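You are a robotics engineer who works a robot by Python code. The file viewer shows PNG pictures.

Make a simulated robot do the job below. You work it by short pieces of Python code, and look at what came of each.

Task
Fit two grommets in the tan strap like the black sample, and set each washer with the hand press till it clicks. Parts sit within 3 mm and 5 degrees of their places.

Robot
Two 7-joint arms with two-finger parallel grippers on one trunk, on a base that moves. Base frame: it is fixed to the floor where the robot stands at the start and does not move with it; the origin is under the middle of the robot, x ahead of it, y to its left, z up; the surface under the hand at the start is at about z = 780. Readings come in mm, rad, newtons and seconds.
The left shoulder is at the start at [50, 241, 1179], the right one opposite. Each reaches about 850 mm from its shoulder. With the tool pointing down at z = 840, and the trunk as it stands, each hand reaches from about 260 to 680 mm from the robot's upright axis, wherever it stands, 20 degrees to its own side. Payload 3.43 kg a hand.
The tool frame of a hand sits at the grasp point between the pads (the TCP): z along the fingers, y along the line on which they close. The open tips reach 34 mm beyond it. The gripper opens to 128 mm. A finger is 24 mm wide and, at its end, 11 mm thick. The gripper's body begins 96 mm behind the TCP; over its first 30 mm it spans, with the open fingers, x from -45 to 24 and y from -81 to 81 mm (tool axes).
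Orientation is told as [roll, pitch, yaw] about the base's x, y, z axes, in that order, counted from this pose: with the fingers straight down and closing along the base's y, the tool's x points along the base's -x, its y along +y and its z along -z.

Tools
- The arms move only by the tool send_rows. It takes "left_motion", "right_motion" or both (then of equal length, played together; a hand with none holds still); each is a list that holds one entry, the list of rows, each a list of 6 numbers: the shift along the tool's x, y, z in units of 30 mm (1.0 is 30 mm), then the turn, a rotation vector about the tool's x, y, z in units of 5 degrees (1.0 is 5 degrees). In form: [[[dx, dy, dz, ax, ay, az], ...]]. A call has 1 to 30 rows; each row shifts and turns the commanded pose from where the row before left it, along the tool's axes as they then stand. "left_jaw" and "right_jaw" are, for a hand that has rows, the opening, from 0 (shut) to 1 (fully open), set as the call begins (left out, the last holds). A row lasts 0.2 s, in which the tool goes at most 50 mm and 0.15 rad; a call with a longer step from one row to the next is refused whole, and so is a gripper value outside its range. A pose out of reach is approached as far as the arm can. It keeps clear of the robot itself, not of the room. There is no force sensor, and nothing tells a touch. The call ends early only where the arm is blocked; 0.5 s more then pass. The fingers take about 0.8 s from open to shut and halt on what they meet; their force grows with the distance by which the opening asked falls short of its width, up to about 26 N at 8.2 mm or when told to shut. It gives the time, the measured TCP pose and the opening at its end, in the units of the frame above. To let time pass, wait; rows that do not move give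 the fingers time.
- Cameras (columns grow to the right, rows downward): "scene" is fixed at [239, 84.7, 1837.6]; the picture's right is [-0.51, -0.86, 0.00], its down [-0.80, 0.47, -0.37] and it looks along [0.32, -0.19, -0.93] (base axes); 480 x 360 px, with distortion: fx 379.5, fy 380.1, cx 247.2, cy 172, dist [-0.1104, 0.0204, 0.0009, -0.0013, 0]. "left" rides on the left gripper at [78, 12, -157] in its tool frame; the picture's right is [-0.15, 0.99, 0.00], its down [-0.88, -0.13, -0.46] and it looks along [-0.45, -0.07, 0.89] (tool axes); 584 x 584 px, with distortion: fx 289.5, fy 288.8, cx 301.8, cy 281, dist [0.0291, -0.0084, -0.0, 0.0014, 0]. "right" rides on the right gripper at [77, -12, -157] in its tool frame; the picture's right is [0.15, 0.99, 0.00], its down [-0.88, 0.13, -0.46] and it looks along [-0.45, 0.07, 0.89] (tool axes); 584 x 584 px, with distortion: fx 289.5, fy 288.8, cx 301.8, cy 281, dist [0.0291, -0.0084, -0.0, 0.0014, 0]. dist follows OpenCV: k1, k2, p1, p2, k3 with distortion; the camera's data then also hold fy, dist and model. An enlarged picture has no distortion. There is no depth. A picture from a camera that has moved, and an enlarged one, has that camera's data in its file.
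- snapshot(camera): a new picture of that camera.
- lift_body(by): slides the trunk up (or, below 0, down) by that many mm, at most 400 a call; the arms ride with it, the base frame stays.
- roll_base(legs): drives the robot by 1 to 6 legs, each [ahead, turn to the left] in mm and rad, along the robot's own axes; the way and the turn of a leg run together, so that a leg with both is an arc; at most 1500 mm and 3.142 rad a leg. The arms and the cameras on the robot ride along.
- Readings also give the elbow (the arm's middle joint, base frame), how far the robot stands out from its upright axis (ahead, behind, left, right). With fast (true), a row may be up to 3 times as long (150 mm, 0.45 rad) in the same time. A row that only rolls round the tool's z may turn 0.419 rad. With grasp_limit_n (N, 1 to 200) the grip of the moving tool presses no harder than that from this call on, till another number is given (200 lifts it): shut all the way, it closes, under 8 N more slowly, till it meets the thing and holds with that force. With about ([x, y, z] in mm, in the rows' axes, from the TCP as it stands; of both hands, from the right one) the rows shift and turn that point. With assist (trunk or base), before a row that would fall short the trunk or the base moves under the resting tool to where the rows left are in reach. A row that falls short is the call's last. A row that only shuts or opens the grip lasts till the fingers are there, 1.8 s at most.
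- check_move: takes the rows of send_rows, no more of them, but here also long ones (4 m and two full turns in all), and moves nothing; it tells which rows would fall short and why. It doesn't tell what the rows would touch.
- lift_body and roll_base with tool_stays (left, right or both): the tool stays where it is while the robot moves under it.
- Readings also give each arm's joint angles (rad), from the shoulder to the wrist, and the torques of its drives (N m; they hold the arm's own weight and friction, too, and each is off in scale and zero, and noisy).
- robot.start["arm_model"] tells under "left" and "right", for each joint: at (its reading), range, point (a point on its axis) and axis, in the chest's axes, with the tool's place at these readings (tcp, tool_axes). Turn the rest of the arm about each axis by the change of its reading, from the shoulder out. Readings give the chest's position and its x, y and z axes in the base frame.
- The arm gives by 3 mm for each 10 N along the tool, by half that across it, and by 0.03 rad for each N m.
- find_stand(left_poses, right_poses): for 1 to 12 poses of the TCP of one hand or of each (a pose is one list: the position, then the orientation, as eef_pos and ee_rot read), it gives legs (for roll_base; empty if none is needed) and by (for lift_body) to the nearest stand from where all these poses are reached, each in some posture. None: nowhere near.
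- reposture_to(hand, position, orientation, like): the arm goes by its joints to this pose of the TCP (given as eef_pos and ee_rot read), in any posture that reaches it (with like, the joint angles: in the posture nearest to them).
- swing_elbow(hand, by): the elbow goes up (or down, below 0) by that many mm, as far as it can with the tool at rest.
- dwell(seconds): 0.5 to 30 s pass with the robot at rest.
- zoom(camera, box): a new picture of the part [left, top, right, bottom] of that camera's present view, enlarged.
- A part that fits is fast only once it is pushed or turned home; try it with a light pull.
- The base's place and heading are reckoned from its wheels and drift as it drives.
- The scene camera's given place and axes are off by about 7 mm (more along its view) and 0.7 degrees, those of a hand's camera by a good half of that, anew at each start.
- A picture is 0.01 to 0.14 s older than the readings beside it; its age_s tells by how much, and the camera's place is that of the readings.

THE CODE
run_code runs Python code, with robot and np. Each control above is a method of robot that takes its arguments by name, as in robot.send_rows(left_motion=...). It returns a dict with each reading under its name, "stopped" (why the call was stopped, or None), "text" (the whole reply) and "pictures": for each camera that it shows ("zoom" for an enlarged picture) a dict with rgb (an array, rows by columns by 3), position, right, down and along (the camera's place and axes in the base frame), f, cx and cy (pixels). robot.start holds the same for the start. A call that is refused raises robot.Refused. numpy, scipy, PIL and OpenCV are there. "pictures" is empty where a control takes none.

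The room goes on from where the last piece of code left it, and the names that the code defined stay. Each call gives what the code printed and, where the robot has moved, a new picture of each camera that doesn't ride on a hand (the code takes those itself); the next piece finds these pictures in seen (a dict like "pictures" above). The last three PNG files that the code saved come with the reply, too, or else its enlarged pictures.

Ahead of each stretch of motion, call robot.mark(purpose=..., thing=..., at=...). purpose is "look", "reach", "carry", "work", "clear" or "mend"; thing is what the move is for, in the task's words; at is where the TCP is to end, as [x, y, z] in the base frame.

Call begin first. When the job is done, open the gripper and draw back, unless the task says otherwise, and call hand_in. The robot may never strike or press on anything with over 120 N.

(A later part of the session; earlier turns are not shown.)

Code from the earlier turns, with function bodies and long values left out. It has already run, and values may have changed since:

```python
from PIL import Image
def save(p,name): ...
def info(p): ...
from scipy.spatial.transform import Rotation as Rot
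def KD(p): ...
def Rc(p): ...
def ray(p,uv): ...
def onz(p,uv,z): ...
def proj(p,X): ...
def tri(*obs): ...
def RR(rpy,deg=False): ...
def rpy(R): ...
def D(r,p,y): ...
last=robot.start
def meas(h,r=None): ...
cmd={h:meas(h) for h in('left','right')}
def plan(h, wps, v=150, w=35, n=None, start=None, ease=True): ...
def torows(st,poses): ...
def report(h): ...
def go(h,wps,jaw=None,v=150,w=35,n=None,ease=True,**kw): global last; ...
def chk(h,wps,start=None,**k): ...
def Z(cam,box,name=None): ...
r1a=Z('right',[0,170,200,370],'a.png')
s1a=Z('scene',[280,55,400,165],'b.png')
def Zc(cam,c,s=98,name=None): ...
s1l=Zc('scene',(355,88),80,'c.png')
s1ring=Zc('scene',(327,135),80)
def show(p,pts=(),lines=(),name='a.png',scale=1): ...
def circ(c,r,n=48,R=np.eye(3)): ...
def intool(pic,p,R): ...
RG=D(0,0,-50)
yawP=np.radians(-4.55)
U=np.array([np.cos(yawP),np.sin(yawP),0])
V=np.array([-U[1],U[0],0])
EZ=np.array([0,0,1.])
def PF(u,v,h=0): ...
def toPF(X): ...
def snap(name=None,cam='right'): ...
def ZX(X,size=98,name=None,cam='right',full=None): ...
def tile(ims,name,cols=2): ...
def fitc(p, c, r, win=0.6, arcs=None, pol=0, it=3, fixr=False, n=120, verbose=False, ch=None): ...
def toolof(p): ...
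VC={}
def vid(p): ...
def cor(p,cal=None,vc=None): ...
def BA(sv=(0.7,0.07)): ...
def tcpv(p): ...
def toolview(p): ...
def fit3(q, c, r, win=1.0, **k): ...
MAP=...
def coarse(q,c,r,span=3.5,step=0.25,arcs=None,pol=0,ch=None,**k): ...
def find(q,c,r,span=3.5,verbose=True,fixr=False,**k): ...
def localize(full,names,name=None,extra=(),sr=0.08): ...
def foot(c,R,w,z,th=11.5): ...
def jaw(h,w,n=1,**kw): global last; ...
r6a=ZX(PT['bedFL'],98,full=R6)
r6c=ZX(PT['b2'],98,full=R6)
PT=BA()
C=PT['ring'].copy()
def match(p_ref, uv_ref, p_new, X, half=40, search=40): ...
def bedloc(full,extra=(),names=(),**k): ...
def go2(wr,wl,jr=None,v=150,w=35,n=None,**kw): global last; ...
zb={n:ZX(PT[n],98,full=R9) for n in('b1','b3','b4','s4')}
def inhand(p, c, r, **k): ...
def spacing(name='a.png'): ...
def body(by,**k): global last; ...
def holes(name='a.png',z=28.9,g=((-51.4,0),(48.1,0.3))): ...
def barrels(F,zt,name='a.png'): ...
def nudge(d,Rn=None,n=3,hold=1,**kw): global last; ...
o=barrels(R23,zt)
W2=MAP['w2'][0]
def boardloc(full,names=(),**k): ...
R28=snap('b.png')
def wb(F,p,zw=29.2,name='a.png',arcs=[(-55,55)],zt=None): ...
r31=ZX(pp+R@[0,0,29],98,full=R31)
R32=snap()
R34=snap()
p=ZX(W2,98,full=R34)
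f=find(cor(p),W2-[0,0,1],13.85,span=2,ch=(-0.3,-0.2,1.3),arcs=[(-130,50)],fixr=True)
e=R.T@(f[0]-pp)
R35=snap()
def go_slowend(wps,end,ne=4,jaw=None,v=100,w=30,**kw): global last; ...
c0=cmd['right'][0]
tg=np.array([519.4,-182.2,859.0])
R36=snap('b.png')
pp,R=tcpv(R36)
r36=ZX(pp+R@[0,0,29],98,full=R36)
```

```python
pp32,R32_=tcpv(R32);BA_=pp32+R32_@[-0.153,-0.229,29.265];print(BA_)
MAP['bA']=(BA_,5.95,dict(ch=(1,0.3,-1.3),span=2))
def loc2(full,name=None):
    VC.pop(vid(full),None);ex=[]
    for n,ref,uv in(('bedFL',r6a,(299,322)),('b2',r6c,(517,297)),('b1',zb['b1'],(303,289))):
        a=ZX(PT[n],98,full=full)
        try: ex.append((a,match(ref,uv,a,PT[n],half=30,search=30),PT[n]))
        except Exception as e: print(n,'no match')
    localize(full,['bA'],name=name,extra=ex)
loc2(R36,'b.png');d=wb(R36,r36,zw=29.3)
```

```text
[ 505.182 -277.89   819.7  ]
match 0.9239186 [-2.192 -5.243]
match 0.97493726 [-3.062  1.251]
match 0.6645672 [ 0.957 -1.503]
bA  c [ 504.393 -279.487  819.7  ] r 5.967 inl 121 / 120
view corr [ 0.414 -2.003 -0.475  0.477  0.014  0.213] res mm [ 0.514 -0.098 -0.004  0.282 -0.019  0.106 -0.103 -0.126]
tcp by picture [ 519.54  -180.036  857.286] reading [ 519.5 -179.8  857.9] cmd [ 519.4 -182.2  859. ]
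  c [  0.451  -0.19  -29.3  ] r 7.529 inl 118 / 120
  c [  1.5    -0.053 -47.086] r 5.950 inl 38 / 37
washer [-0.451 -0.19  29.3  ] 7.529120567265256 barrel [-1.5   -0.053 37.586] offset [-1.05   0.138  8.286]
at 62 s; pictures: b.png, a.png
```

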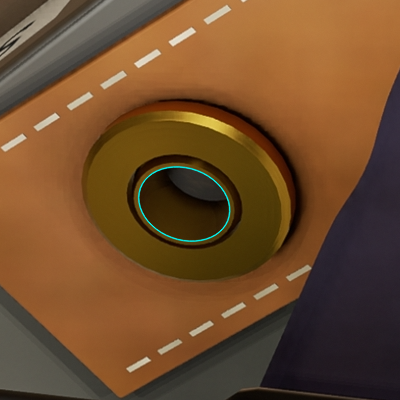

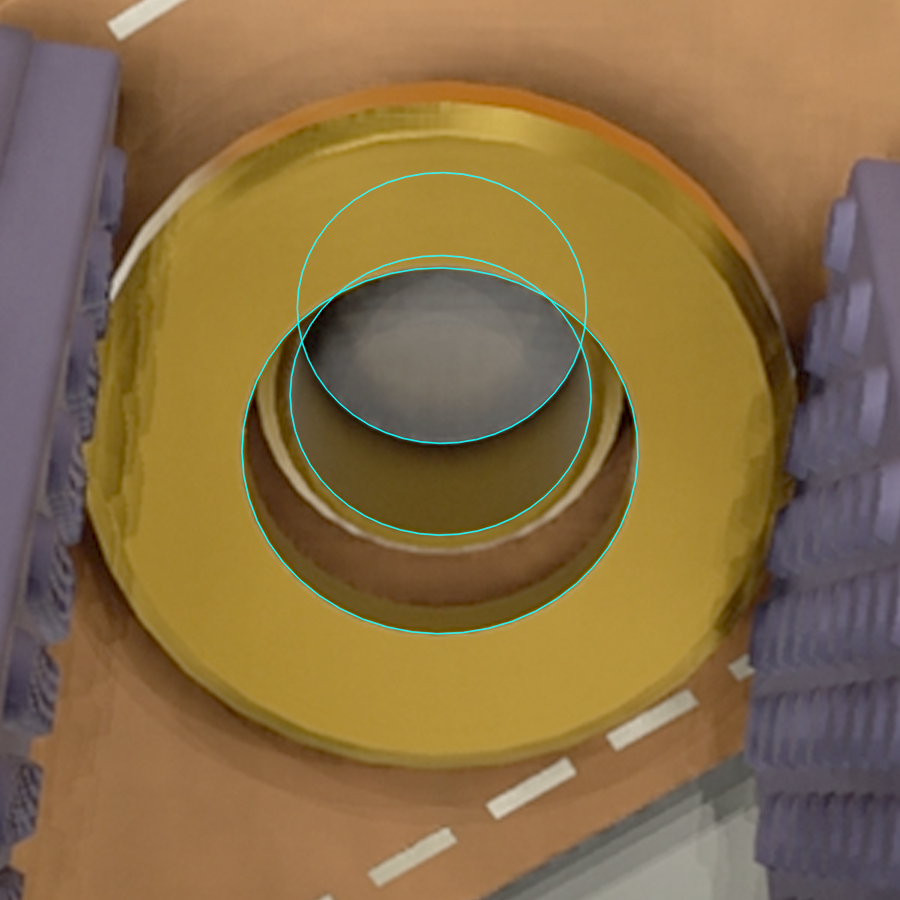

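```python
def zt_by_spacing(F,p,zt0):
    pp,R=tcpv(F);a=ZX(BA_,98,full=F);g=R.T@(BA_-pp)
    A,_,q=inhand(a,[g[0],g[1],zt0],5.95,span=2.5,ch=(1,0.3,-1.3))
    B,_,q=inhand(p,[-0.8,0,zt0+9.5],5.95,span=2,ch=(0.3,0,-1.3),arcs=[(-55,55)],fixr=True)
    o=np.array(q['position'])*[-1,1,-1];at=lambda X,z:o+(X-o)*(z-o[2])/(X[2]-o[2])
    zs=np.arange(zt0-5,zt0+5,0.02);ds=np.array([np.linalg.norm((at(A,z)-at(B,z+9.5))[:2]) for z in zs]);z=zs[np.argmin(abs(ds-100.35))];print('zt',z);return z
zt=zt_by_spacing(R36,r36,37);d=wb(R36,r36,zw=29.3,zt=zt,name=None)
pp,R=tcpv(R36)
nudge(R@[d[0],d[1],d[2]-3.8],hold=0)
R37=snap();pp,R=tcpv(R37);r37=ZX(pp+R@[0,0,29],98,full=R37);zt=zt_by_spacing(R37,r37,33);d=wb(R37,r37,zw=29.3,zt=zt)
```

```text
c [ 65.906 -74.657 -37.   ] r 5.911 inl 121 / 120
  c [  1.254  -0.08  -46.5  ] r 5.950 inl 38 / 37
zt 40.100000000001266
  c [  0.451  -0.19  -29.3  ] r 7.529 inl 118 / 120
  c [  2.558   0.075 -49.6  ] r 5.950 inl 38 / 37
washer [-0.451 -0.19  29.3  ] 7.529120567265256 barrel [-2.558  0.075 40.1  ] offset [-2.108  0.265 10.8  ]
right t 63.2 pos [ 521.6 -181.5  850.5] rpy [ -0.     -0.057 -50.134] err [ 0.623  2.104 -1.496] [-0.044 -0.037 -0.134] grip 26.5 stopped None
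   q [1.424, 0.597, -1.396, 1.492, -1.702, 1.651, -1.388] tau [13.16, 0.99, 6.77, 1.15, 0.07, 0.1, -0.08] elbow [316.6, -396.3, 1065.5] chest [0.0, 0.0, 1101.1]
  c [ 63.94  -77.126 -33.   ] r 5.985 inl 32 / 120
  c [  1.631   0.076 -42.5  ] r 5.950 inl 38 / 37
zt 35.07999999999985
  c [  0.459  -0.188 -29.3  ] r 7.509 inl 120 / 120
  c [  2.528   0.173 -44.58 ] r 5.950 inl 38 / 37
washer [-0.459 -0.188 29.3  ] 7.509021779103011 barrel [-2.528  0.173 35.08 ] offset [-2.069  0.361  5.78 ]
at 63 s; pictures: scene, a.png
```

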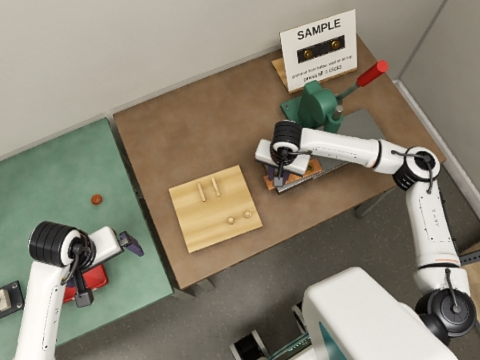

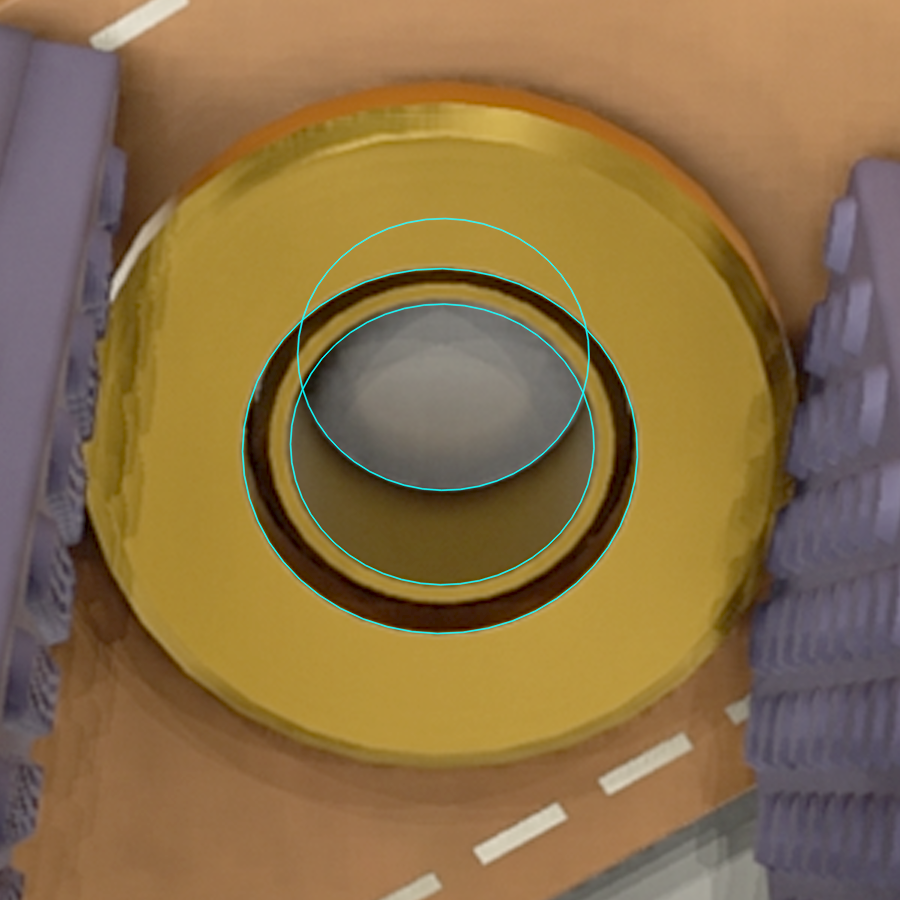

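```python
for p in(r31,r37):
    c,r,q=inhand(p,[0,0,29.4],5.95,span=1,ch=(1,0.3,-1.3));print(c,r)
assert r>5.88
robot.mark(purpose='clear',thing='second washer',at=list(pp))
jaw('right',44)
R38=snap('b.png');pp,R=tcpv(R38);r38=ZX(pp+R@[0,0,29],98,full=R38);d=wb(R38,r38,zw=30.5,zt=30)
```

```text
c [  0.138  -0.249 -29.4  ] r 5.926 inl 121 / 120
[-0.138 -0.249 29.4  ] 5.925787565231497
  c [  0.111  -0.158 -29.4  ] r 5.906 inl 121 / 120
[-0.111 -0.158 29.4  ] 5.906167627815507
right t 63.7 pos [ 521.6 -181.6  850.4] rpy [ -0.     -0.057 -50.134] err [ 0.623  2.004 -1.596] [-0.044 -0.037 -0.134] grip 44.3 stopped None
   q [1.424, 0.597, -1.396, 1.492, -1.702, 1.651, -1.388] tau [13.45, 0.38, 6.87, 0.81, 0.07, 0.16, -0.09] elbow [316.6, -396.3, 1065.5] chest [0.0, 0.0, 1101.1]
  c [  0.47  -0.18 -30.5 ] r 7.514 inl 115 / 120
  c [  0.334  -0.005 -39.5  ] r 5.950 inl 38 / 37
washer [-0.47 -0.18 30.5 ] 7.514497652556155 barrel [-0.334 -0.005 30.   ] offset [ 0.136  0.176 -0.5  ]
at 64 s; pictures: scene, b.png, a.png
```

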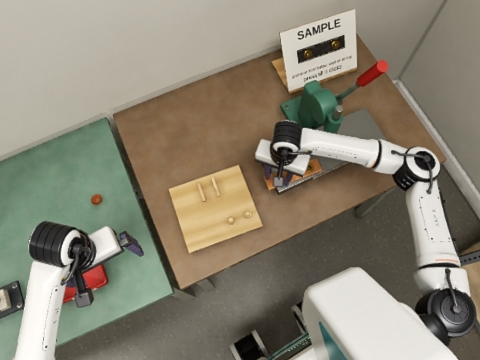

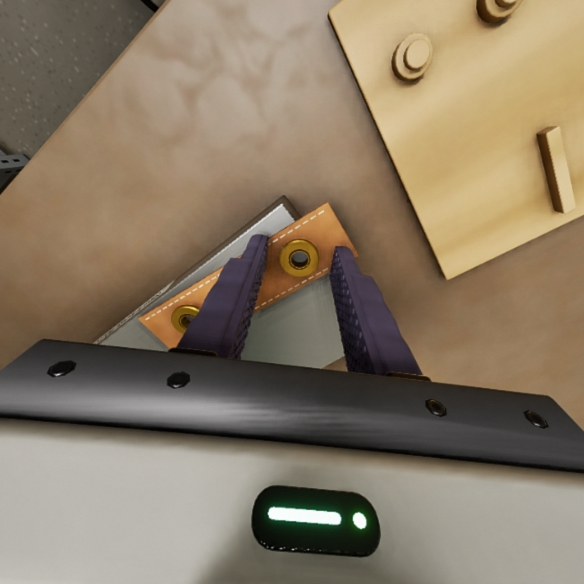

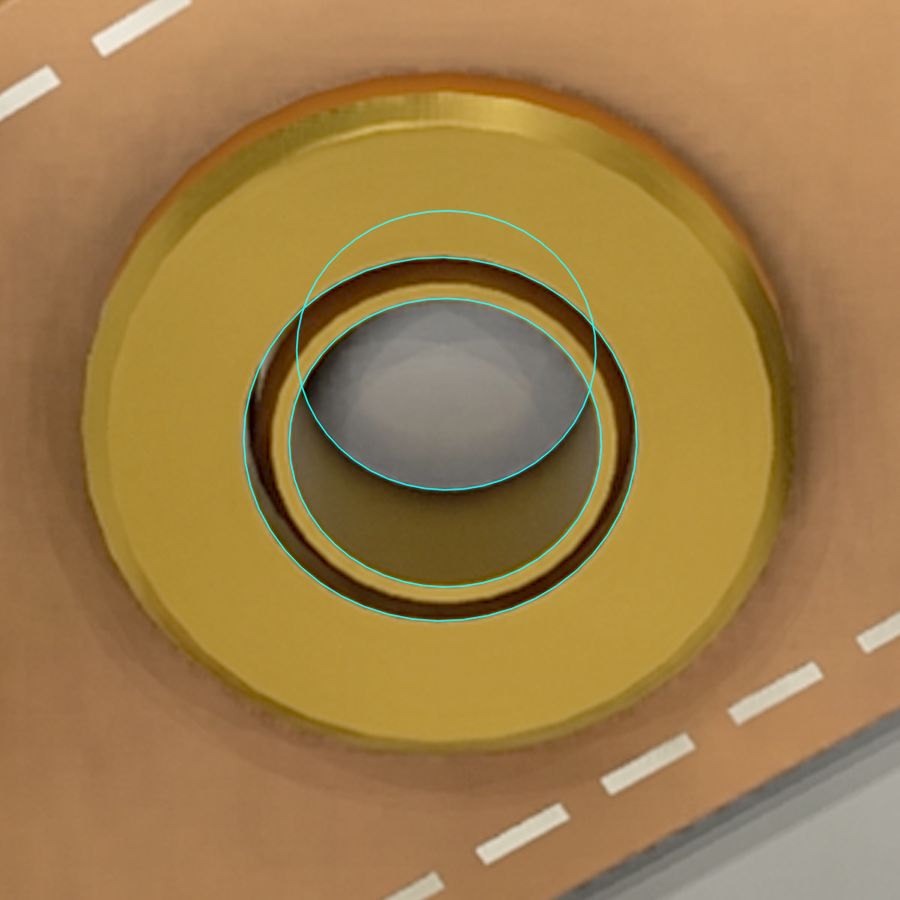

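```python
RV=np.array([U,EZ,-V]).T
def onv(p,uv,v):
    o,d=ray(cor(p),uv);return toPF(o+d*((v-(o-C)@V)/(d@V)))
for v in(20,24,28):print(v,'hub left face centre',onv(s1a,(156,181),v))
for v in(-30,-35,-40,-45,-50,-55):print(v,'root',onv(s1l,(134,251),v),'handle low',onv(s1l,(275,148),v),'top',onv(s1l,(402,50),v))
ls=[circ(PF(45,v,165),45,R=RV) for v in(22,-22)]+[circ(PF(0,0,h),r) for h,r in((42,17),(105,21),(172,21),(212,9))]
show(cor(s1a),lines=ls,name='a.png',scale=2);show(cor(r1a),lines=ls,name='b.png',scale=1.5)
q=cor(R28);f=fitc(q,coarse(q,C,16,pol=0,arcs=[(-60,120)]),16,2.0,arcs=[(-60,120)],fixr=True,verbose=True)
Image.fromarray(show(q,lines=[circ(C,16)],name=None,scale=6)[1850:2300,1450:1950]).save('c.png')
```

```text
20 hub left face centre [ 60.461  20.    133.748]
24 hub left face centre [ 56.43   24.    142.727]
28 hub left face centre [ 52.4    28.    151.706]
-30 root [ 42.149 -30.    175.521] handle low [ -4.082 -30.    315.762] top [-34.415 -30.    412.54 ]
-35 root [ 46.421 -35.    166.014] handle low [ -0.325 -35.    307.818] top [-30.996 -35.    405.675]
-40 root [ 50.694 -40.    156.507] handle low [  3.432 -40.    299.874] top [-27.577 -40.    398.81 ]
-45 root [ 54.966 -45.    147.   ] handle low [  7.189 -45.    291.93 ] top [-24.158 -45.    391.945]
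-50 root [ 59.238 -50.    137.493] handle low [ 10.946 -50.    283.986] top [-20.74  -50.    385.079]
-55 root [ 63.51  -55.    127.986] handle low [ 14.703 -55.    276.042] top [-17.321 -55.    378.214]
  c [ 546.37  -358.884  810.163] r 16.000 inl 22 / 60
at 64 s; pictures: a.png, b.png, c.png
```

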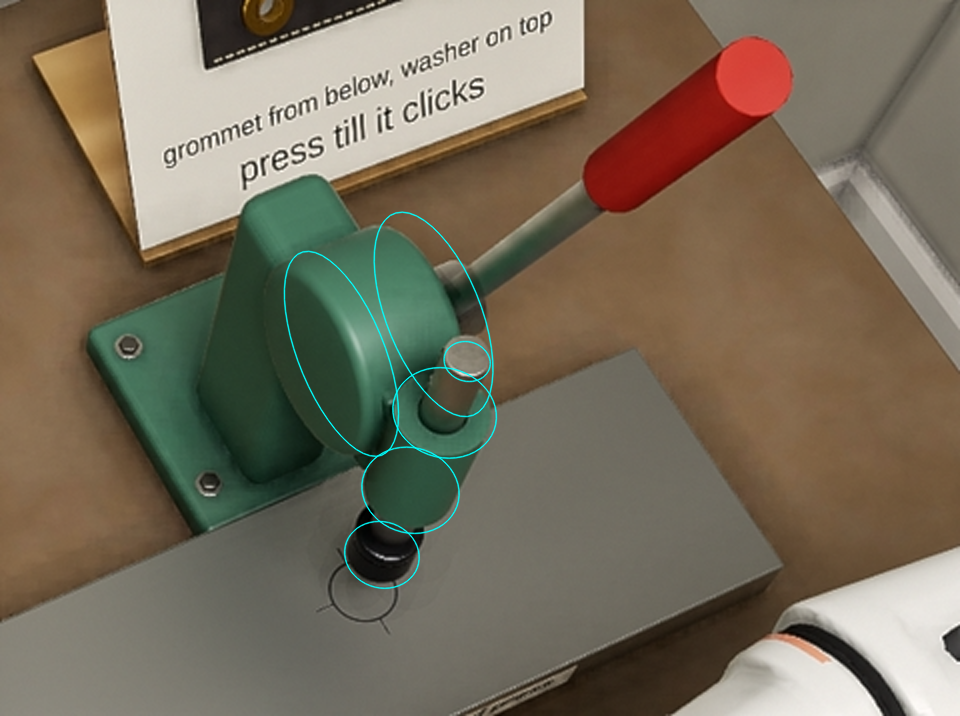

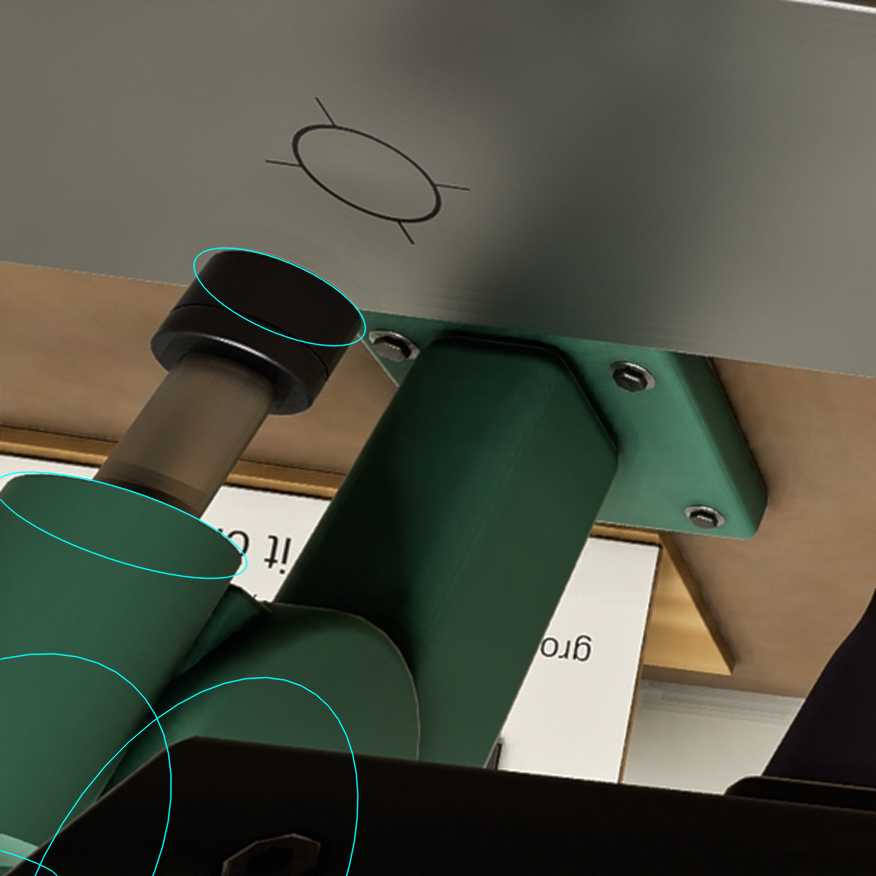

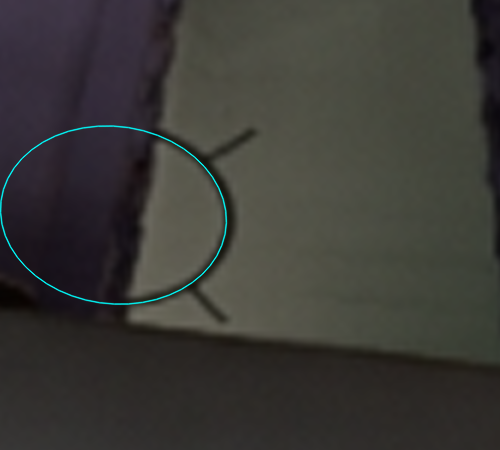

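```python
q=cor(R28)
for uv in[(207,159),(255,131),(193,290),(226,321)]:
    print(toPF(onz(q,((uv[0]+1450+.5)/6-.5,(uv[1]+1850+.5)/6-.5),C[2])))
SDn=np.array([np.sin(np.radians(9.2)),np.cos(np.radians(9.2)),0])
RL=D(0,-15,-99.2);RL2=D(0,-35,-99.2)
def grip_tcp(A,s,R,h=1.0):
    c=np.array([A[0],A[1],C[2]+h])+s*SDn;return c-R@[12,0,34]
A0=np.array([504.6,-278.8,0]);t1=grip_tcp(A0,92,RL);t2=grip_tcp(C,92,RL);print(t1,t2)
c0=cmd['right'][0]
chk('right',[(c0+[0,0,18],RG),(t1+[0,0,18],RL),(t1,RL),(t2,RL)],v=60,w=25)
t3=grip_tcp(C,133,RL2);t4=grip_tcp(C-100*SDn,133,RL2);print(t3,t4)
chk('right',[(t3+[0,0,30],RL2),(t3,RL2),(t4,RL2)],v=60,w=25)
```

```text
[ 0.118 17.115  0.   ]
[ 0.405 25.456  0.   ]
[17.206  0.485  0.   ]
[24.695  0.594  0.   ]
[ 518.863 -190.739  847.111] [ 559.642 -271.789  847.111]
every row is in reach
[ 568.19  -219.014  845.897] [ 552.202 -317.728  845.897]
every row is in reach
at 64 s; pictures: scene
```

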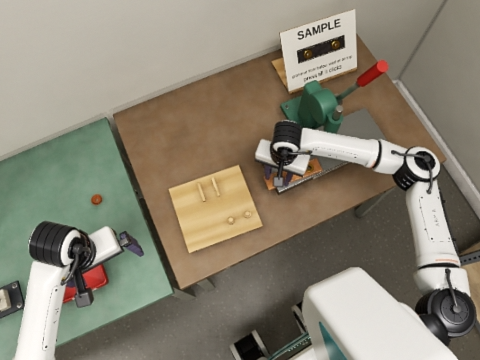

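```python
off=np.array([0.0,1.8,-1.3]);tg=t1-off
robot.mark(purpose='reach',thing='tan strap',at=list(t1))
go_slowend([(c0+[0,0,17],RG),(tg+[0,0,24],D(0,-8,-76)),(tg+[0,0,17],RL)],(tg+[0,0,9],RL),ne=2,jaw=60,v=40,w=27)
R39=snap('b.png');bedloc(R39);pp,R=tcpv(R39)
def tops(F,guess,name=None,size=98):
    o=[];ims=[]
    for X in guess:
        X=np.array([X[0],X[1],819.7]);p=ZX(X,size,full=F);f=find(cor(p),X,5.95,span=2.5,ch=(1,0.3,-1.3));o.append(f[0]);ims.append(show(cor(p),lines=[circ(*f)],name=None))
    if name:tile(ims,name)
    return o
o=tops(R39,[A0,A0+100*SDn],'a.png');d=o[1]-o[0];print(np.linalg.norm(d),np.degrees(np.arctan2(d[0],d[1])),R.T@(o[0]-pp),R.T@(o[1]-pp),'corner',pp+R@[12,0,34])
```

```text
Traceback (most recent call last):
  File "code69", line 4, in <module>
    go_slowend([(c0+[0,0,17],RG),(tg+[0,0,24],D(0,-8,-76)),(tg+[0,0,17],RL)],(tg+[0,0,9],RL),ne=2,jaw=60,v=40,w=27)
    ~~~~~~~~~~^^^^^^^^^^^^^^^^^^^^^^^^^^^^^^^^^^^^^^^^^^^^^^^^^^^^^^^^^^^^^^^^^^^^^^^^^^^^^^^^^^^^^^^^^^^^^^^^^^^^^
  File "code63", line 6, in go_slowend
    last=robot.send_rows(right_motion=[rows+r2],**a,**kw);cmd['right']=p2[-1];report('right')
Refused: row 6 steps farther than a row can; nothing moved
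at 64 s; pictures: scene
```

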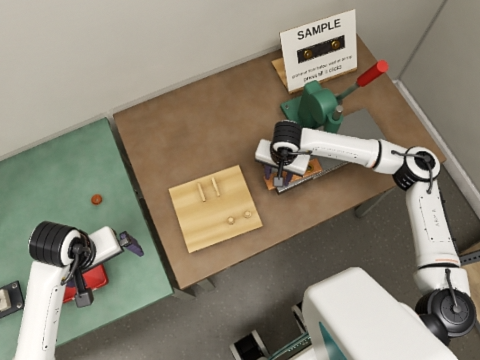

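```python
_plan0=plan
def plan(h,wps,v=150,w=35,n=None,start=None,ease=True):
    rows,poses=_plan0(h,wps,v,w,n,start,ease)
    while len(rows)<30 and (max(np.linalg.norm(r[3:]) for r in rows)*5>8.3 or max(np.linalg.norm(r[:3]) for r in rows)*30>48):
        rows,poses=_plan0(h,wps,v,w,len(rows)+1,start,ease)
    return rows,poses
go_slowend([(c0+[0,0,17],RG),(tg+[0,0,24],D(0,-8,-76)),(tg+[0,0,17],RL)],(tg+[0,0,9],RL),ne=2,jaw=60,v=40,w=27)
R39=snap('b.png');bedloc(R39);pp,R=tcpv(R39)
def tops(F,guess,name=None,size=98):
    o=[];ims=[]
    for X in guess:
        X=np.array([X[0],X[1],819.7]);p=ZX(X,size,full=F);f=find(cor(p),X,5.95,span=2.5,ch=(1,0.3,-1.3));o.append(f[0]);ims.append(show(cor(p),lines=[circ(*f)],name=None))
    if name:tile(ims,name)
    return o
o=tops(R39,[A0,A0+100*SDn],'a.png');d=o[1]-o[0];print(np.linalg.norm(d),np.degrees(np.arctan2(d[0],d[1])),R.T@(o[0]-pp),R.T@(o[1]-pp),'corner',pp+R@[12,0,34])
```

```text
right t 67.1 pos [ 519.4 -191.   854.7] rpy [ -0.172 -14.84  -99.179] err [ 0.537  1.539 -2.711] [ 0.185  0.138 -0.023] grip 60.2 stopped None
   q [1.559, 0.463, -1.599, 1.4, -1.693, 1.768, -0.482] tau [13.93, 1.14, 6.68, 0.38, -0.03, 0.37, -0.04] elbow [338.3, -362.7, 1094.0] chest [0.7, 0.3, 1098.5]
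match 0.8398082 [19.116 -5.492]
match 0.74428153 [26.853 -6.155]
view corr [-2.283 -0.991 -0.611 -0.005  0.004 -0.028] res mm [ 0.004 -0.017 -0.011  0.017]
tcp by picture [ 519.062 -191.642  855.301] reading [ 519.4 -191.   854.7] cmd [ 518.863 -192.539  857.411]
  c [ 504.234 -279.559  819.7  ] r 5.889 inl 118 / 120
  c [ 521.746 -181.847  819.7  ] r 5.929 inl 121 / 120
99.26869322873597 10.160493363216796 [-76.921  -0.445  57.444] [18.958  1.182 31.777] corner [ 519.409 -188.86   819.355]
at 67 s; pictures: scene, b.png, a.png
```

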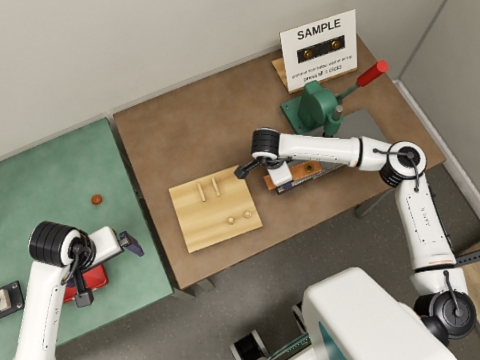

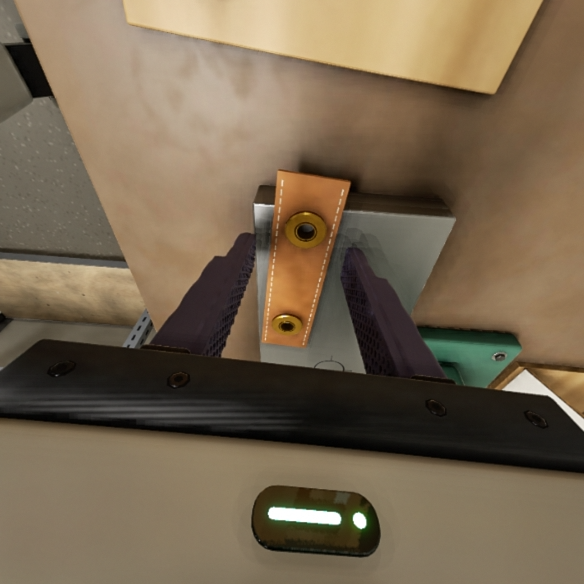

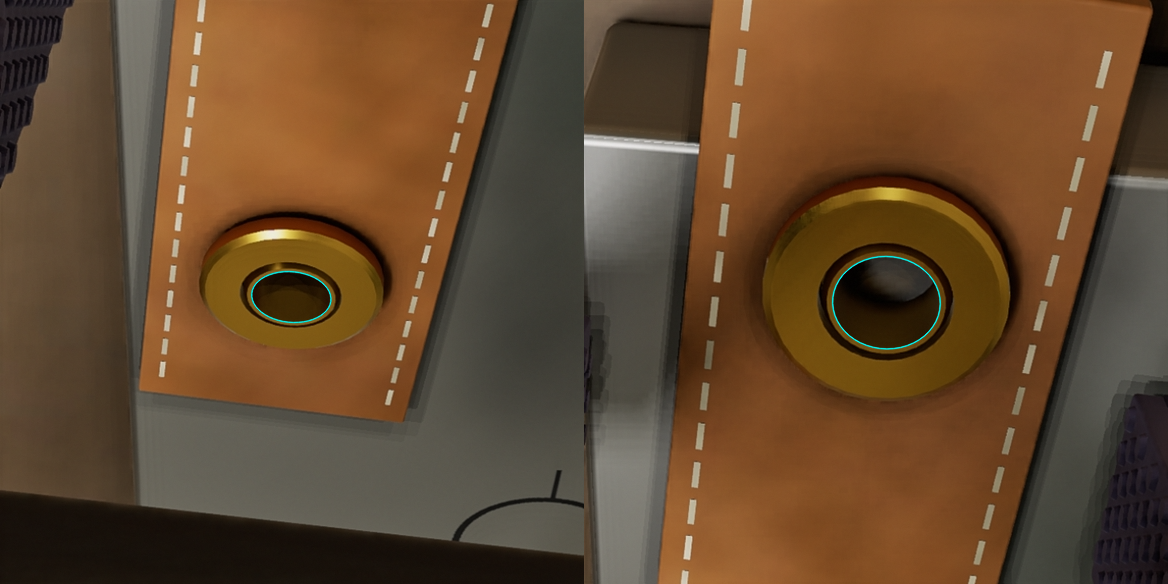

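```python
pr=ZX(PF(0,10),98,full=R39);q=cor(pr);f=find(q,C,15.15,span=2.5,pol=-1,arcs=[(10,160)],fixr=True);show(q,lines=[circ(*f)],name='a.png');print(toPF(f[0]))
RL=D(0,-15,-100.1)
nudge(R@[0,0.7,0]+[0,0,-8.6],Rn=RL,hold=0)
R40=snap();bedloc(R40);pp,R=tcpv(R40);o=tops(R40,o);print(R.T@(o[0]-pp),R.T@(o[1]-pp),'corner',pp+R@[12,0,34])
ZX(pp+R@[0,0,34],150,'b.png',full=R40)
```

```text
c [ 545.071 -361.723  810.163] r 15.150 inl 49 / 50
[-0.159 -1.892  0.   ]
right t 68.1 pos [ 519.8 -191.3  848.4] rpy [  -0.115  -14.782 -100.268] err [ 0.246  1.351 -0.409] [ 0.234  0.071 -0.197] grip 60.2 stopped None
   q [1.545, 0.457, -1.604, 1.389, -1.7, 1.756, -0.468] tau [13.54, 0.21, 6.38, 0.11, -0.07, 0.37, -0.11] elbow [336.4, -360.9, 1091.4] chest [0.7, 0.3, 1098.5]
match 0.8154409 [16.325 -7.564]
match 0.74573547 [ 14.202 -10.279]
view corr [-1.594 -0.423  0.955 -0.009 -0.014 -0.059] res mm [-0.007 -0.044 -0.     0.045]
tcp by picture [ 520.05  -191.057  847.732] reading [ 519.8 -191.3  848.4] cmd [ 519.554 -192.651  848.809]
  c [ 504.309 -280.217  819.7  ] r 5.914 inl 119 / 120
  c [ 521.885 -182.024  819.7  ] r 5.953 inl 121 / 120
[-80.315   0.511  50.322] [16.099  0.276 24.728] corner [ 520.458 -188.21   811.791]
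at 68 s; pictures: scene, a.png, b.png
```

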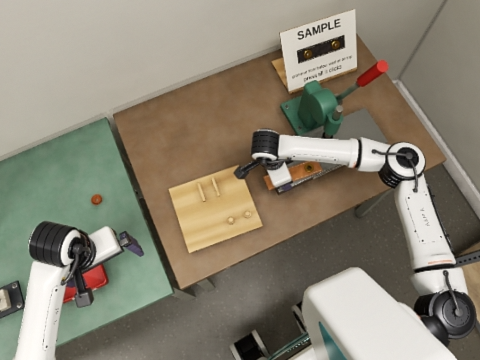

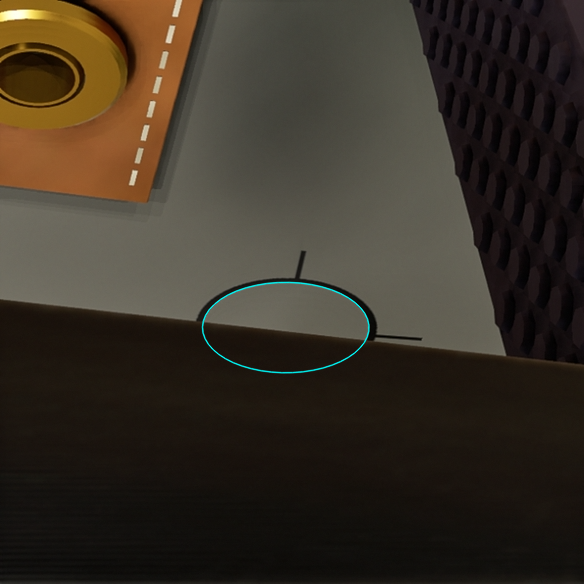

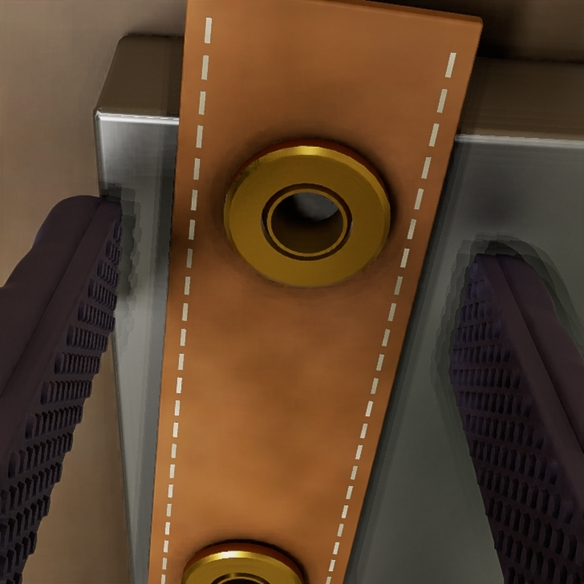

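```python
jaw('right',0,grasp_limit_n=22)
R41=snap();bedloc(R41);pp,R=tcpv(R41);o=tops(R41,o,'a.png');print(R.T@(o[0]-pp),R.T@(o[1]-pp),'corner',pp+R@[12,0,34])
AT=R.T@(o[0]-pp);BTl=R.T@(o[1]-pp)
```

```text
right t 69.2 pos [ 519.8 -191.3  848.4] rpy [  -0.115  -14.782 -100.21 ] err [ 0.246  1.351 -0.409] [ 0.234  0.071 -0.14 ] grip 43.4 stopped None
   q [1.545, 0.457, -1.604, 1.389, -1.7, 1.756, -0.468] tau [13.95, 0.62, 6.55, 0.51, -0.04, 0.31, -0.08] elbow [336.4, -360.9, 1091.4] chest [0.7, 0.3, 1098.5]
match 0.8419754 [17.083 -7.199]
match 0.746922 [ 14.34  -10.524]
view corr [-1.634 -0.36   1.04  -0.009 -0.019 -0.077] res mm [-0.007 -0.054 -0.     0.054]
tcp by picture [ 520.012 -190.974  847.699] reading [ 519.8 -191.3  848.4] cmd [ 519.554 -192.651  848.809]
  c [ 504.236 -280.1    819.7  ] r 5.912 inl 121 / 120
  c [ 521.851 -181.958  819.7  ] r 5.950 inl 121 / 120
[-80.305   0.481  50.27 ] [16.071  0.279 24.704] corner [ 520.425 -188.121  811.759]
at 69 s; pictures: scene, a.png
```

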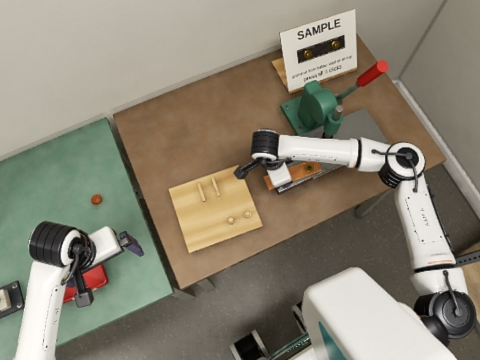

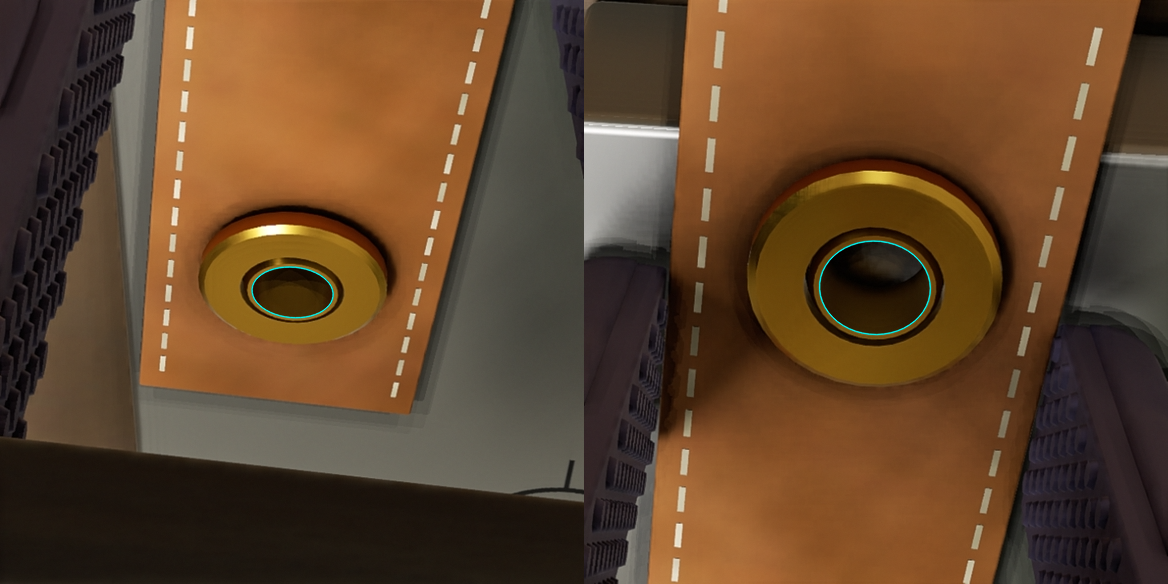

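```python
dd=np.array([40.8,-81.4,0.2])
robot.mark(purpose='carry',thing='tan strap',at=list(pp+dd))
go('right',[(cmd['right'][0]+dd,RL)],v=36)
R42=snap('b.png');bedloc(R42);pp,R=tcpv(R42);o=tops(R42,[pp+R@AT,pp+R@BTl],'a.png');print(toPF(o[0]),toPF(o[1]),R.T@(o[0]-pp),R.T@(o[1]-pp),'corner',pp+R@[12,0,34])
s42=ZX(C,80,'c.png',cam='scene')
```

```text
right t 72.1 pos [ 561.4 -272.9  846.7] rpy [  -0.229  -14.782 -100.21 ] err [ 1.046  1.151 -2.309] [ 0.253  0.18  -0.169] grip 43.4 stopped None
   q [1.552, 0.541, -1.616, 1.211, -1.735, 1.71, -0.73] tau [13.45, 0.37, 5.46, 0.28, -0.28, 0.19, 0.03] elbow [327.3, -384.2, 1090.7] chest [0.5, 0.4, 1098.5]
match 0.9059607 [37.83  23.865]
match 0.81534743 [14.776 16.605]
view corr [-1.651  1.317  1.209  0.007  0.007 -0.11 ] res mm [-0.006 -0.036  0.001  0.038]
tcp by picture [ 560.748 -271.653  848.447] reading [ 561.4 -272.9  846.7] cmd [ 560.354 -274.051  849.009]
  c [ 544.411 -361.12   819.7  ] r 5.948 inl 121 / 120
  c [ 561.522 -261.854  819.7  ] r 5.989 inl 94 / 120
[-0.864 -1.342  9.537] [ 8.318 98.968  9.537] [-80.541   0.139  51.096] [16.82  -0.9   25.284] corner [ 561.141 -268.792  812.507]
at 72 s; pictures: scene, b.png, a.png, c.png
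```

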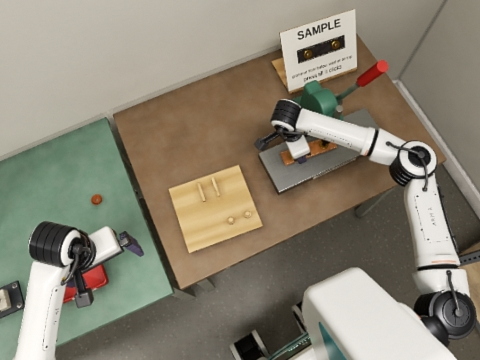

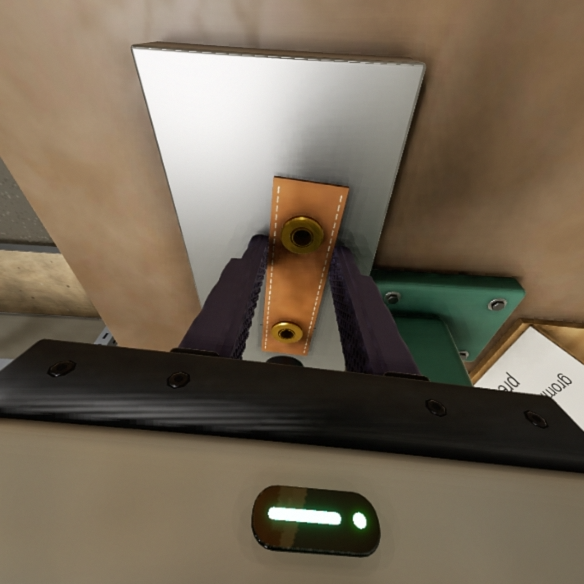

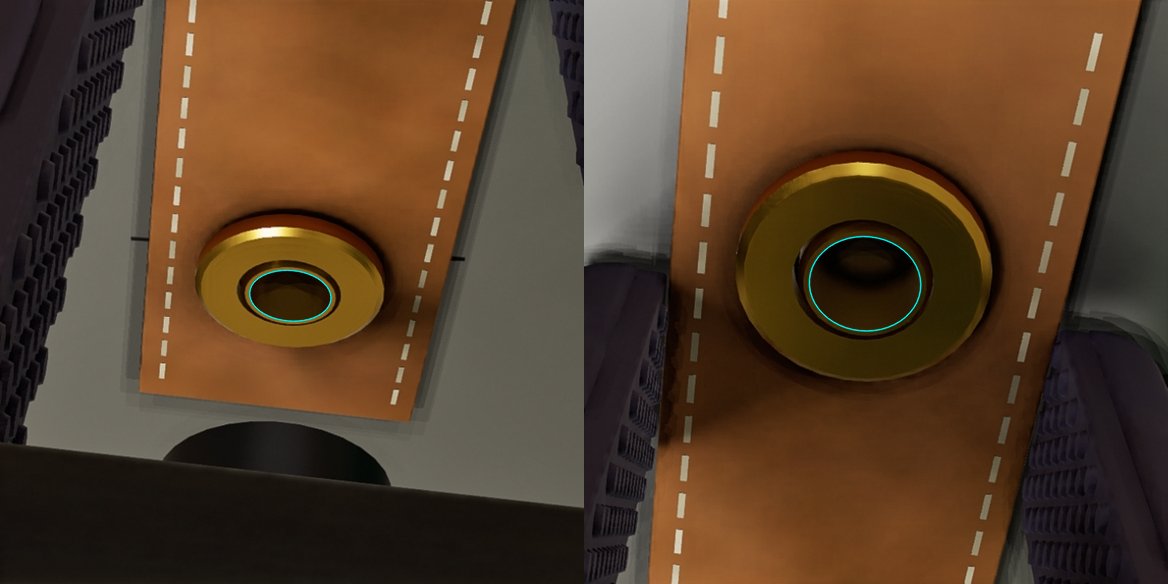

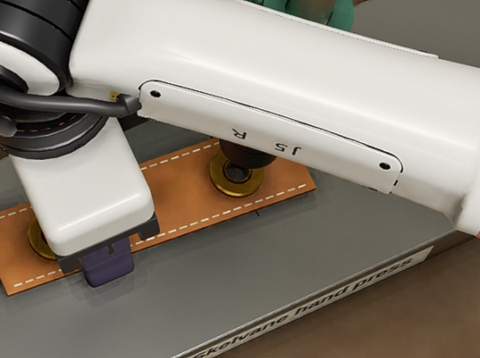

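```python
p=ZX(o[0],98,full=R42);q=cor(p)
ta,tb=onz(q,(131,239),C[2]),onz(q,(465,259),C[2]);print('ticks',toPF(ta),toPF(tb),'A rel ticks',toPF(o[0])-toPF((ta+tb)/2))
q=cor(s42);fr=find(cor(s1ring),C,15.15,span=2.5,pol=-1,arcs=[(60,290)],fixr=True)
fw=find(q,C+[0,0,7.5],13.9,span=3,arcs=[(70,280)],ch=(1,0,-0.3),fixr=True)
im1=show(q,lines=[circ(fr[0]+[0,0,8.5],7.5),circ(fr[0]+[0,0,7.5],13.9),np.array([fr[0]-25*U,fr[0]-17*U])],name=None,scale=5)[650:1250,900:1500]
im2=show(cor(s1ring),lines=[circ(*fr)],name=None,scale=5)[650:1250,900:1500];tile([im1,im2],'a.png')
```

```text
ticks [-25.529  -2.191   0.   ] [24.805 -2.417  0.   ] A rel ticks [-0.502  0.962  9.537]
  c [ 546.688 -360.089  810.163] r 15.150 inl 55 / 77
  c [ 545.22  -358.335  817.663] r 13.900 inl 40 / 70
at 72 s; pictures: a.png
```

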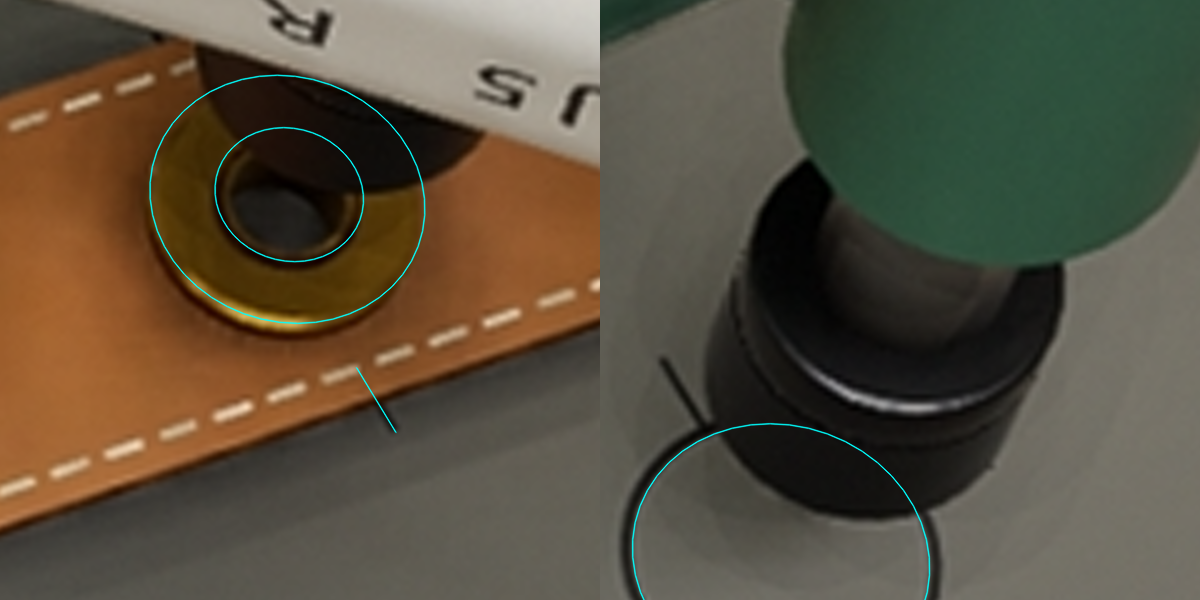

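```python
LV=dict(u=55.,h=146.,v=-45.,phi0=18.)
def av(phi): f=np.radians(phi);return -np.sin(f)*U+np.cos(f)*EZ
def mv(phi): f=np.radians(phi);return -np.cos(f)*U-np.sin(f)*EZ
def lever_pose(phi,beta,r=222,gam=0):
    Rr=Rot.from_rotvec(-np.radians(phi)*V).as_matrix()@D(0,beta,np.degrees(yawP)-90+gam)
    return PF(LV['u'],LV['v'],LV['h'])+r*av(phi),Rr
c0=cmd['right'][0]
for beta in(0,20,35,50):
  for gam in (0,):
    g=lever_pose(18,beta,gam=gam)
    wps=[(c0+[-10,10,70],RL),(g[0]+110*V-30*U,lever_pose(18,beta*0.6)[1]),g]+[lever_pose(f,beta) for f in(30,45,60,75,90)]
    rows,poses=_plan0('right',wps,n=30);print(beta,robot.check_move(right_motion=[rows])['text'])
print(lever_pose(18,30)[0])
```

```text
0 right hand would fall short: row 24, 25, 26, 27, 28, 29, 30 (row 24: joint 4 at its end (1 is at the shoulder); short by 21.0 mm and 0.087 rad; the last pose is in reach with the trunk moved by 50.0 mm; with assist the robot looks for a place from which the rows are in reach)
20 every row is in reach
35 every row is in reach
50 every row is in reach
[ 528.251 -403.63  1167.298]
at 72 s; pictures: scene
```

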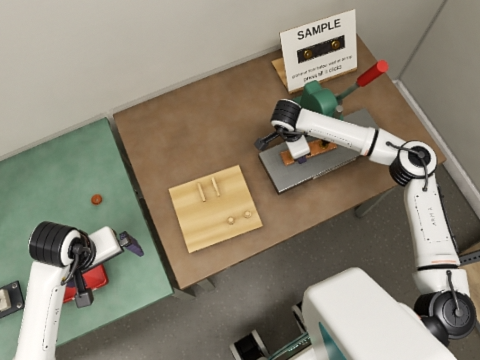

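```python
AM=robot.start['arm_model']['right']
def fk(q,chest=None):
    chest=np.array(last['chest position'] if chest is None else chest)
    R=np.eye(3);t=np.zeros(3);P=[];A=[]
    for i in range(7):
        p=R@np.array(AM['point'][i])+t;a=R@np.array(AM['axis'][i]);a/=np.linalg.norm(a);P.append(p+chest);A.append(a)
        Ri=Rot.from_rotvec(a*(q[i]-AM['at'][i])).as_matrix();R=Ri@R;t=Ri@(t-p)+p
    tcp=R@np.array(AM['tcp'])+t+chest;Rt=R@np.array(AM['tool_axes']).T
    J=np.array([np.r_[np.cross(A[i],tcp-P[i]),A[i]] for i in range(7)]).T
    return tcp,Rt,np.array(P),J
def ik(q,p,R):
    q=np.array(q,float)
    for i in range(40):
        t,Rt,P,J=fk(q);e=np.r_[(p-t)/300,Rot.from_matrix(R@Rt.T).as_rotvec()];J=J.copy();J[:3]/=300
        q+=J.T@np.linalg.solve(J@J.T+1e-4*np.eye(6),e)*0.7
    return q
print(fk(last['right_joint angles'])[0],meas('right')[0])
def seg(a,b,n=25):return np.linspace(a,b,n)
def boxd(X,p,R,lo,hi):
    Y=(X-p)@R;return np.linalg.norm(np.maximum(np.maximum(np.array(lo)-Y,Y-np.array(hi)),0),axis=1).min()
def clear(poses,phi=18,w=70,every=2):
    q=last['right_joint angles'];piv=PF(LV['u'],LV['v'],LV['h'])
    lever=seg(piv,piv+257*av(phi),40);ram=seg(PF(0,0,42),PF(0,0,212))
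    for k,(p,R) in enumerate(poses):
        q=ik(q,p,R);t,Rt,P,J=fk(q);fa=seg(P[3],P[5]);hand=seg(P[5],p-126*R[:,2])
        dm=lambda A,B:np.linalg.norm(A[:,None]-B[None],axis=2).min()
        if k%every==0 or k==len(poses)-1:print(k,p.round(),'q',q.round(2),'elb',P[3].round(),'fore-lever %.0f fore-ram %.0f hand %.0f body %.0f cam %.0f fing %.0f | body-ram %.0f'%(dm(fa,lever)-63,dm(fa,ram)-70,dm(hand,lever)-58,boxd(lever,p,R,[-45,-81,-165],[24,81,-96])-13,boxd(lever,p,R,[50,-35,-185],[105,12,-135])-13,min(boxd(lever,p,R,[-12,w/2,-96],[12,w/2+20,34]),boxd(lever,p,R,[-12,-w/2-20,-96],[12,-w/2,34]))-13,boxd(ram,p,R,[-45,-81,-165],[24,81,-96])-25))
BETA=40;g=lever_pose(18,BETA)
wps=[(c0+[0,4,30],RL),(np.array([535,-235,1040]),D(-5,0,-97)),(g[0]+105*V+35*av(18),lever_pose(18,28)[1]),(g[0]+50*V+22*av(18),g[1])]
rows,poses=plan('right',wps,v=110,w=27);print(len(rows));clear(poses);print(robot.check_move(right_motion=[rows])['text'])
```

```text
[ 562.078 -272.05   847.242] [ 561.4 -272.9  846.7]
20
0 [ 560. -273.  861.] q [ 1.57  0.55 -1.61  1.23 -1.73  1.73 -0.73] elb [ 325. -386. 1099.] fore-lever 81 fore-ram 57 hand 111 body 97 cam 203 fing 123 | body-ram 45
2 [ 560. -268.  892.] q [ 1.62  0.54 -1.59  1.23 -1.7   1.79 -0.73] elb [ 326. -383. 1113.] fore-lever 79 fore-ram 74 hand 114 body 102 cam 207 fing 120 | body-ram 49
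4 [ 555. -258.  932.] q [ 1.68  0.53 -1.55  1.22 -1.64  1.86 -0.74] elb [ 326. -381. 1129.] fore-lever 75 fore-ram 99 hand 118 body 109 cam 212 fing 120 | body-ram 56
6 [ 545. -244.  979.] q [ 1.74  0.54 -1.48  1.2  -1.55  1.92 -0.76] elb [ 323. -382. 1147.] fore-lever 67 fore-ram 127 hand 119 body 113 cam 214 fing 128 | body-ram 75
8 [ 536. -235. 1029.] q [ 1.8   0.55 -1.41  1.16 -1.45  1.98 -0.79] elb [ 318. -385. 1165.] fore-lever 61 fore-ram 156 hand 113 body 112 cam 208 fing 140 | body-ram 104
10 [ 532. -240. 1088.] q [ 1.88  0.59 -1.33  1.14 -1.39  2.   -0.83] elb [ 304. -398. 1184.] fore-lever 68 fore-ram 194 hand 93 body 93 cam 188 fing 131 | body-ram 144
12 [ 528. -258. 1152.] q [ 1.95  0.7  -1.24  1.2  -1.37  1.95 -0.88] elb [ 279. -426. 1197.] fore-lever 97 fore-ram 238 hand 79 body 72 cam 174 fing 107 | body-ram 192
14 [ 526. -282. 1193.] q [ 1.97  0.81 -1.15  1.21 -1.33  1.88 -0.96] elb [ 257. -452. 1195.] fore-lever 120 fore-ram 264 hand 73 body 64 cam 165 fing 89 | body-ram 217
16 [ 526. -307. 1200.] q [ 1.93  0.88 -1.09  1.17 -1.26  1.84 -1.06] elb [ 244. -469. 1182.] fore-lever 121 fore-ram 269 hand 54 body 47 cam 145 fing 65 | body-ram 214
18 [ 525. -340. 1193.] q [ 1.88  0.94 -1.05  1.09 -1.19  1.84 -1.18] elb [ 235. -481. 1168.] fore-lever 121 fore-ram 270 hand 35 body 38 cam 119 fing 35 | body-ram 206
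19 [ 525. -353. 1188.] q [ 1.86  0.96 -1.04  1.04 -1.16  1.84 -1.23] elb [ 232. -485. 1162.] fore-lever 122 fore-ram 269 hand 31 body 41 cam 110 fing 26 | body-ram 203
every row is in reach
at 72 s; pictures: scene
```

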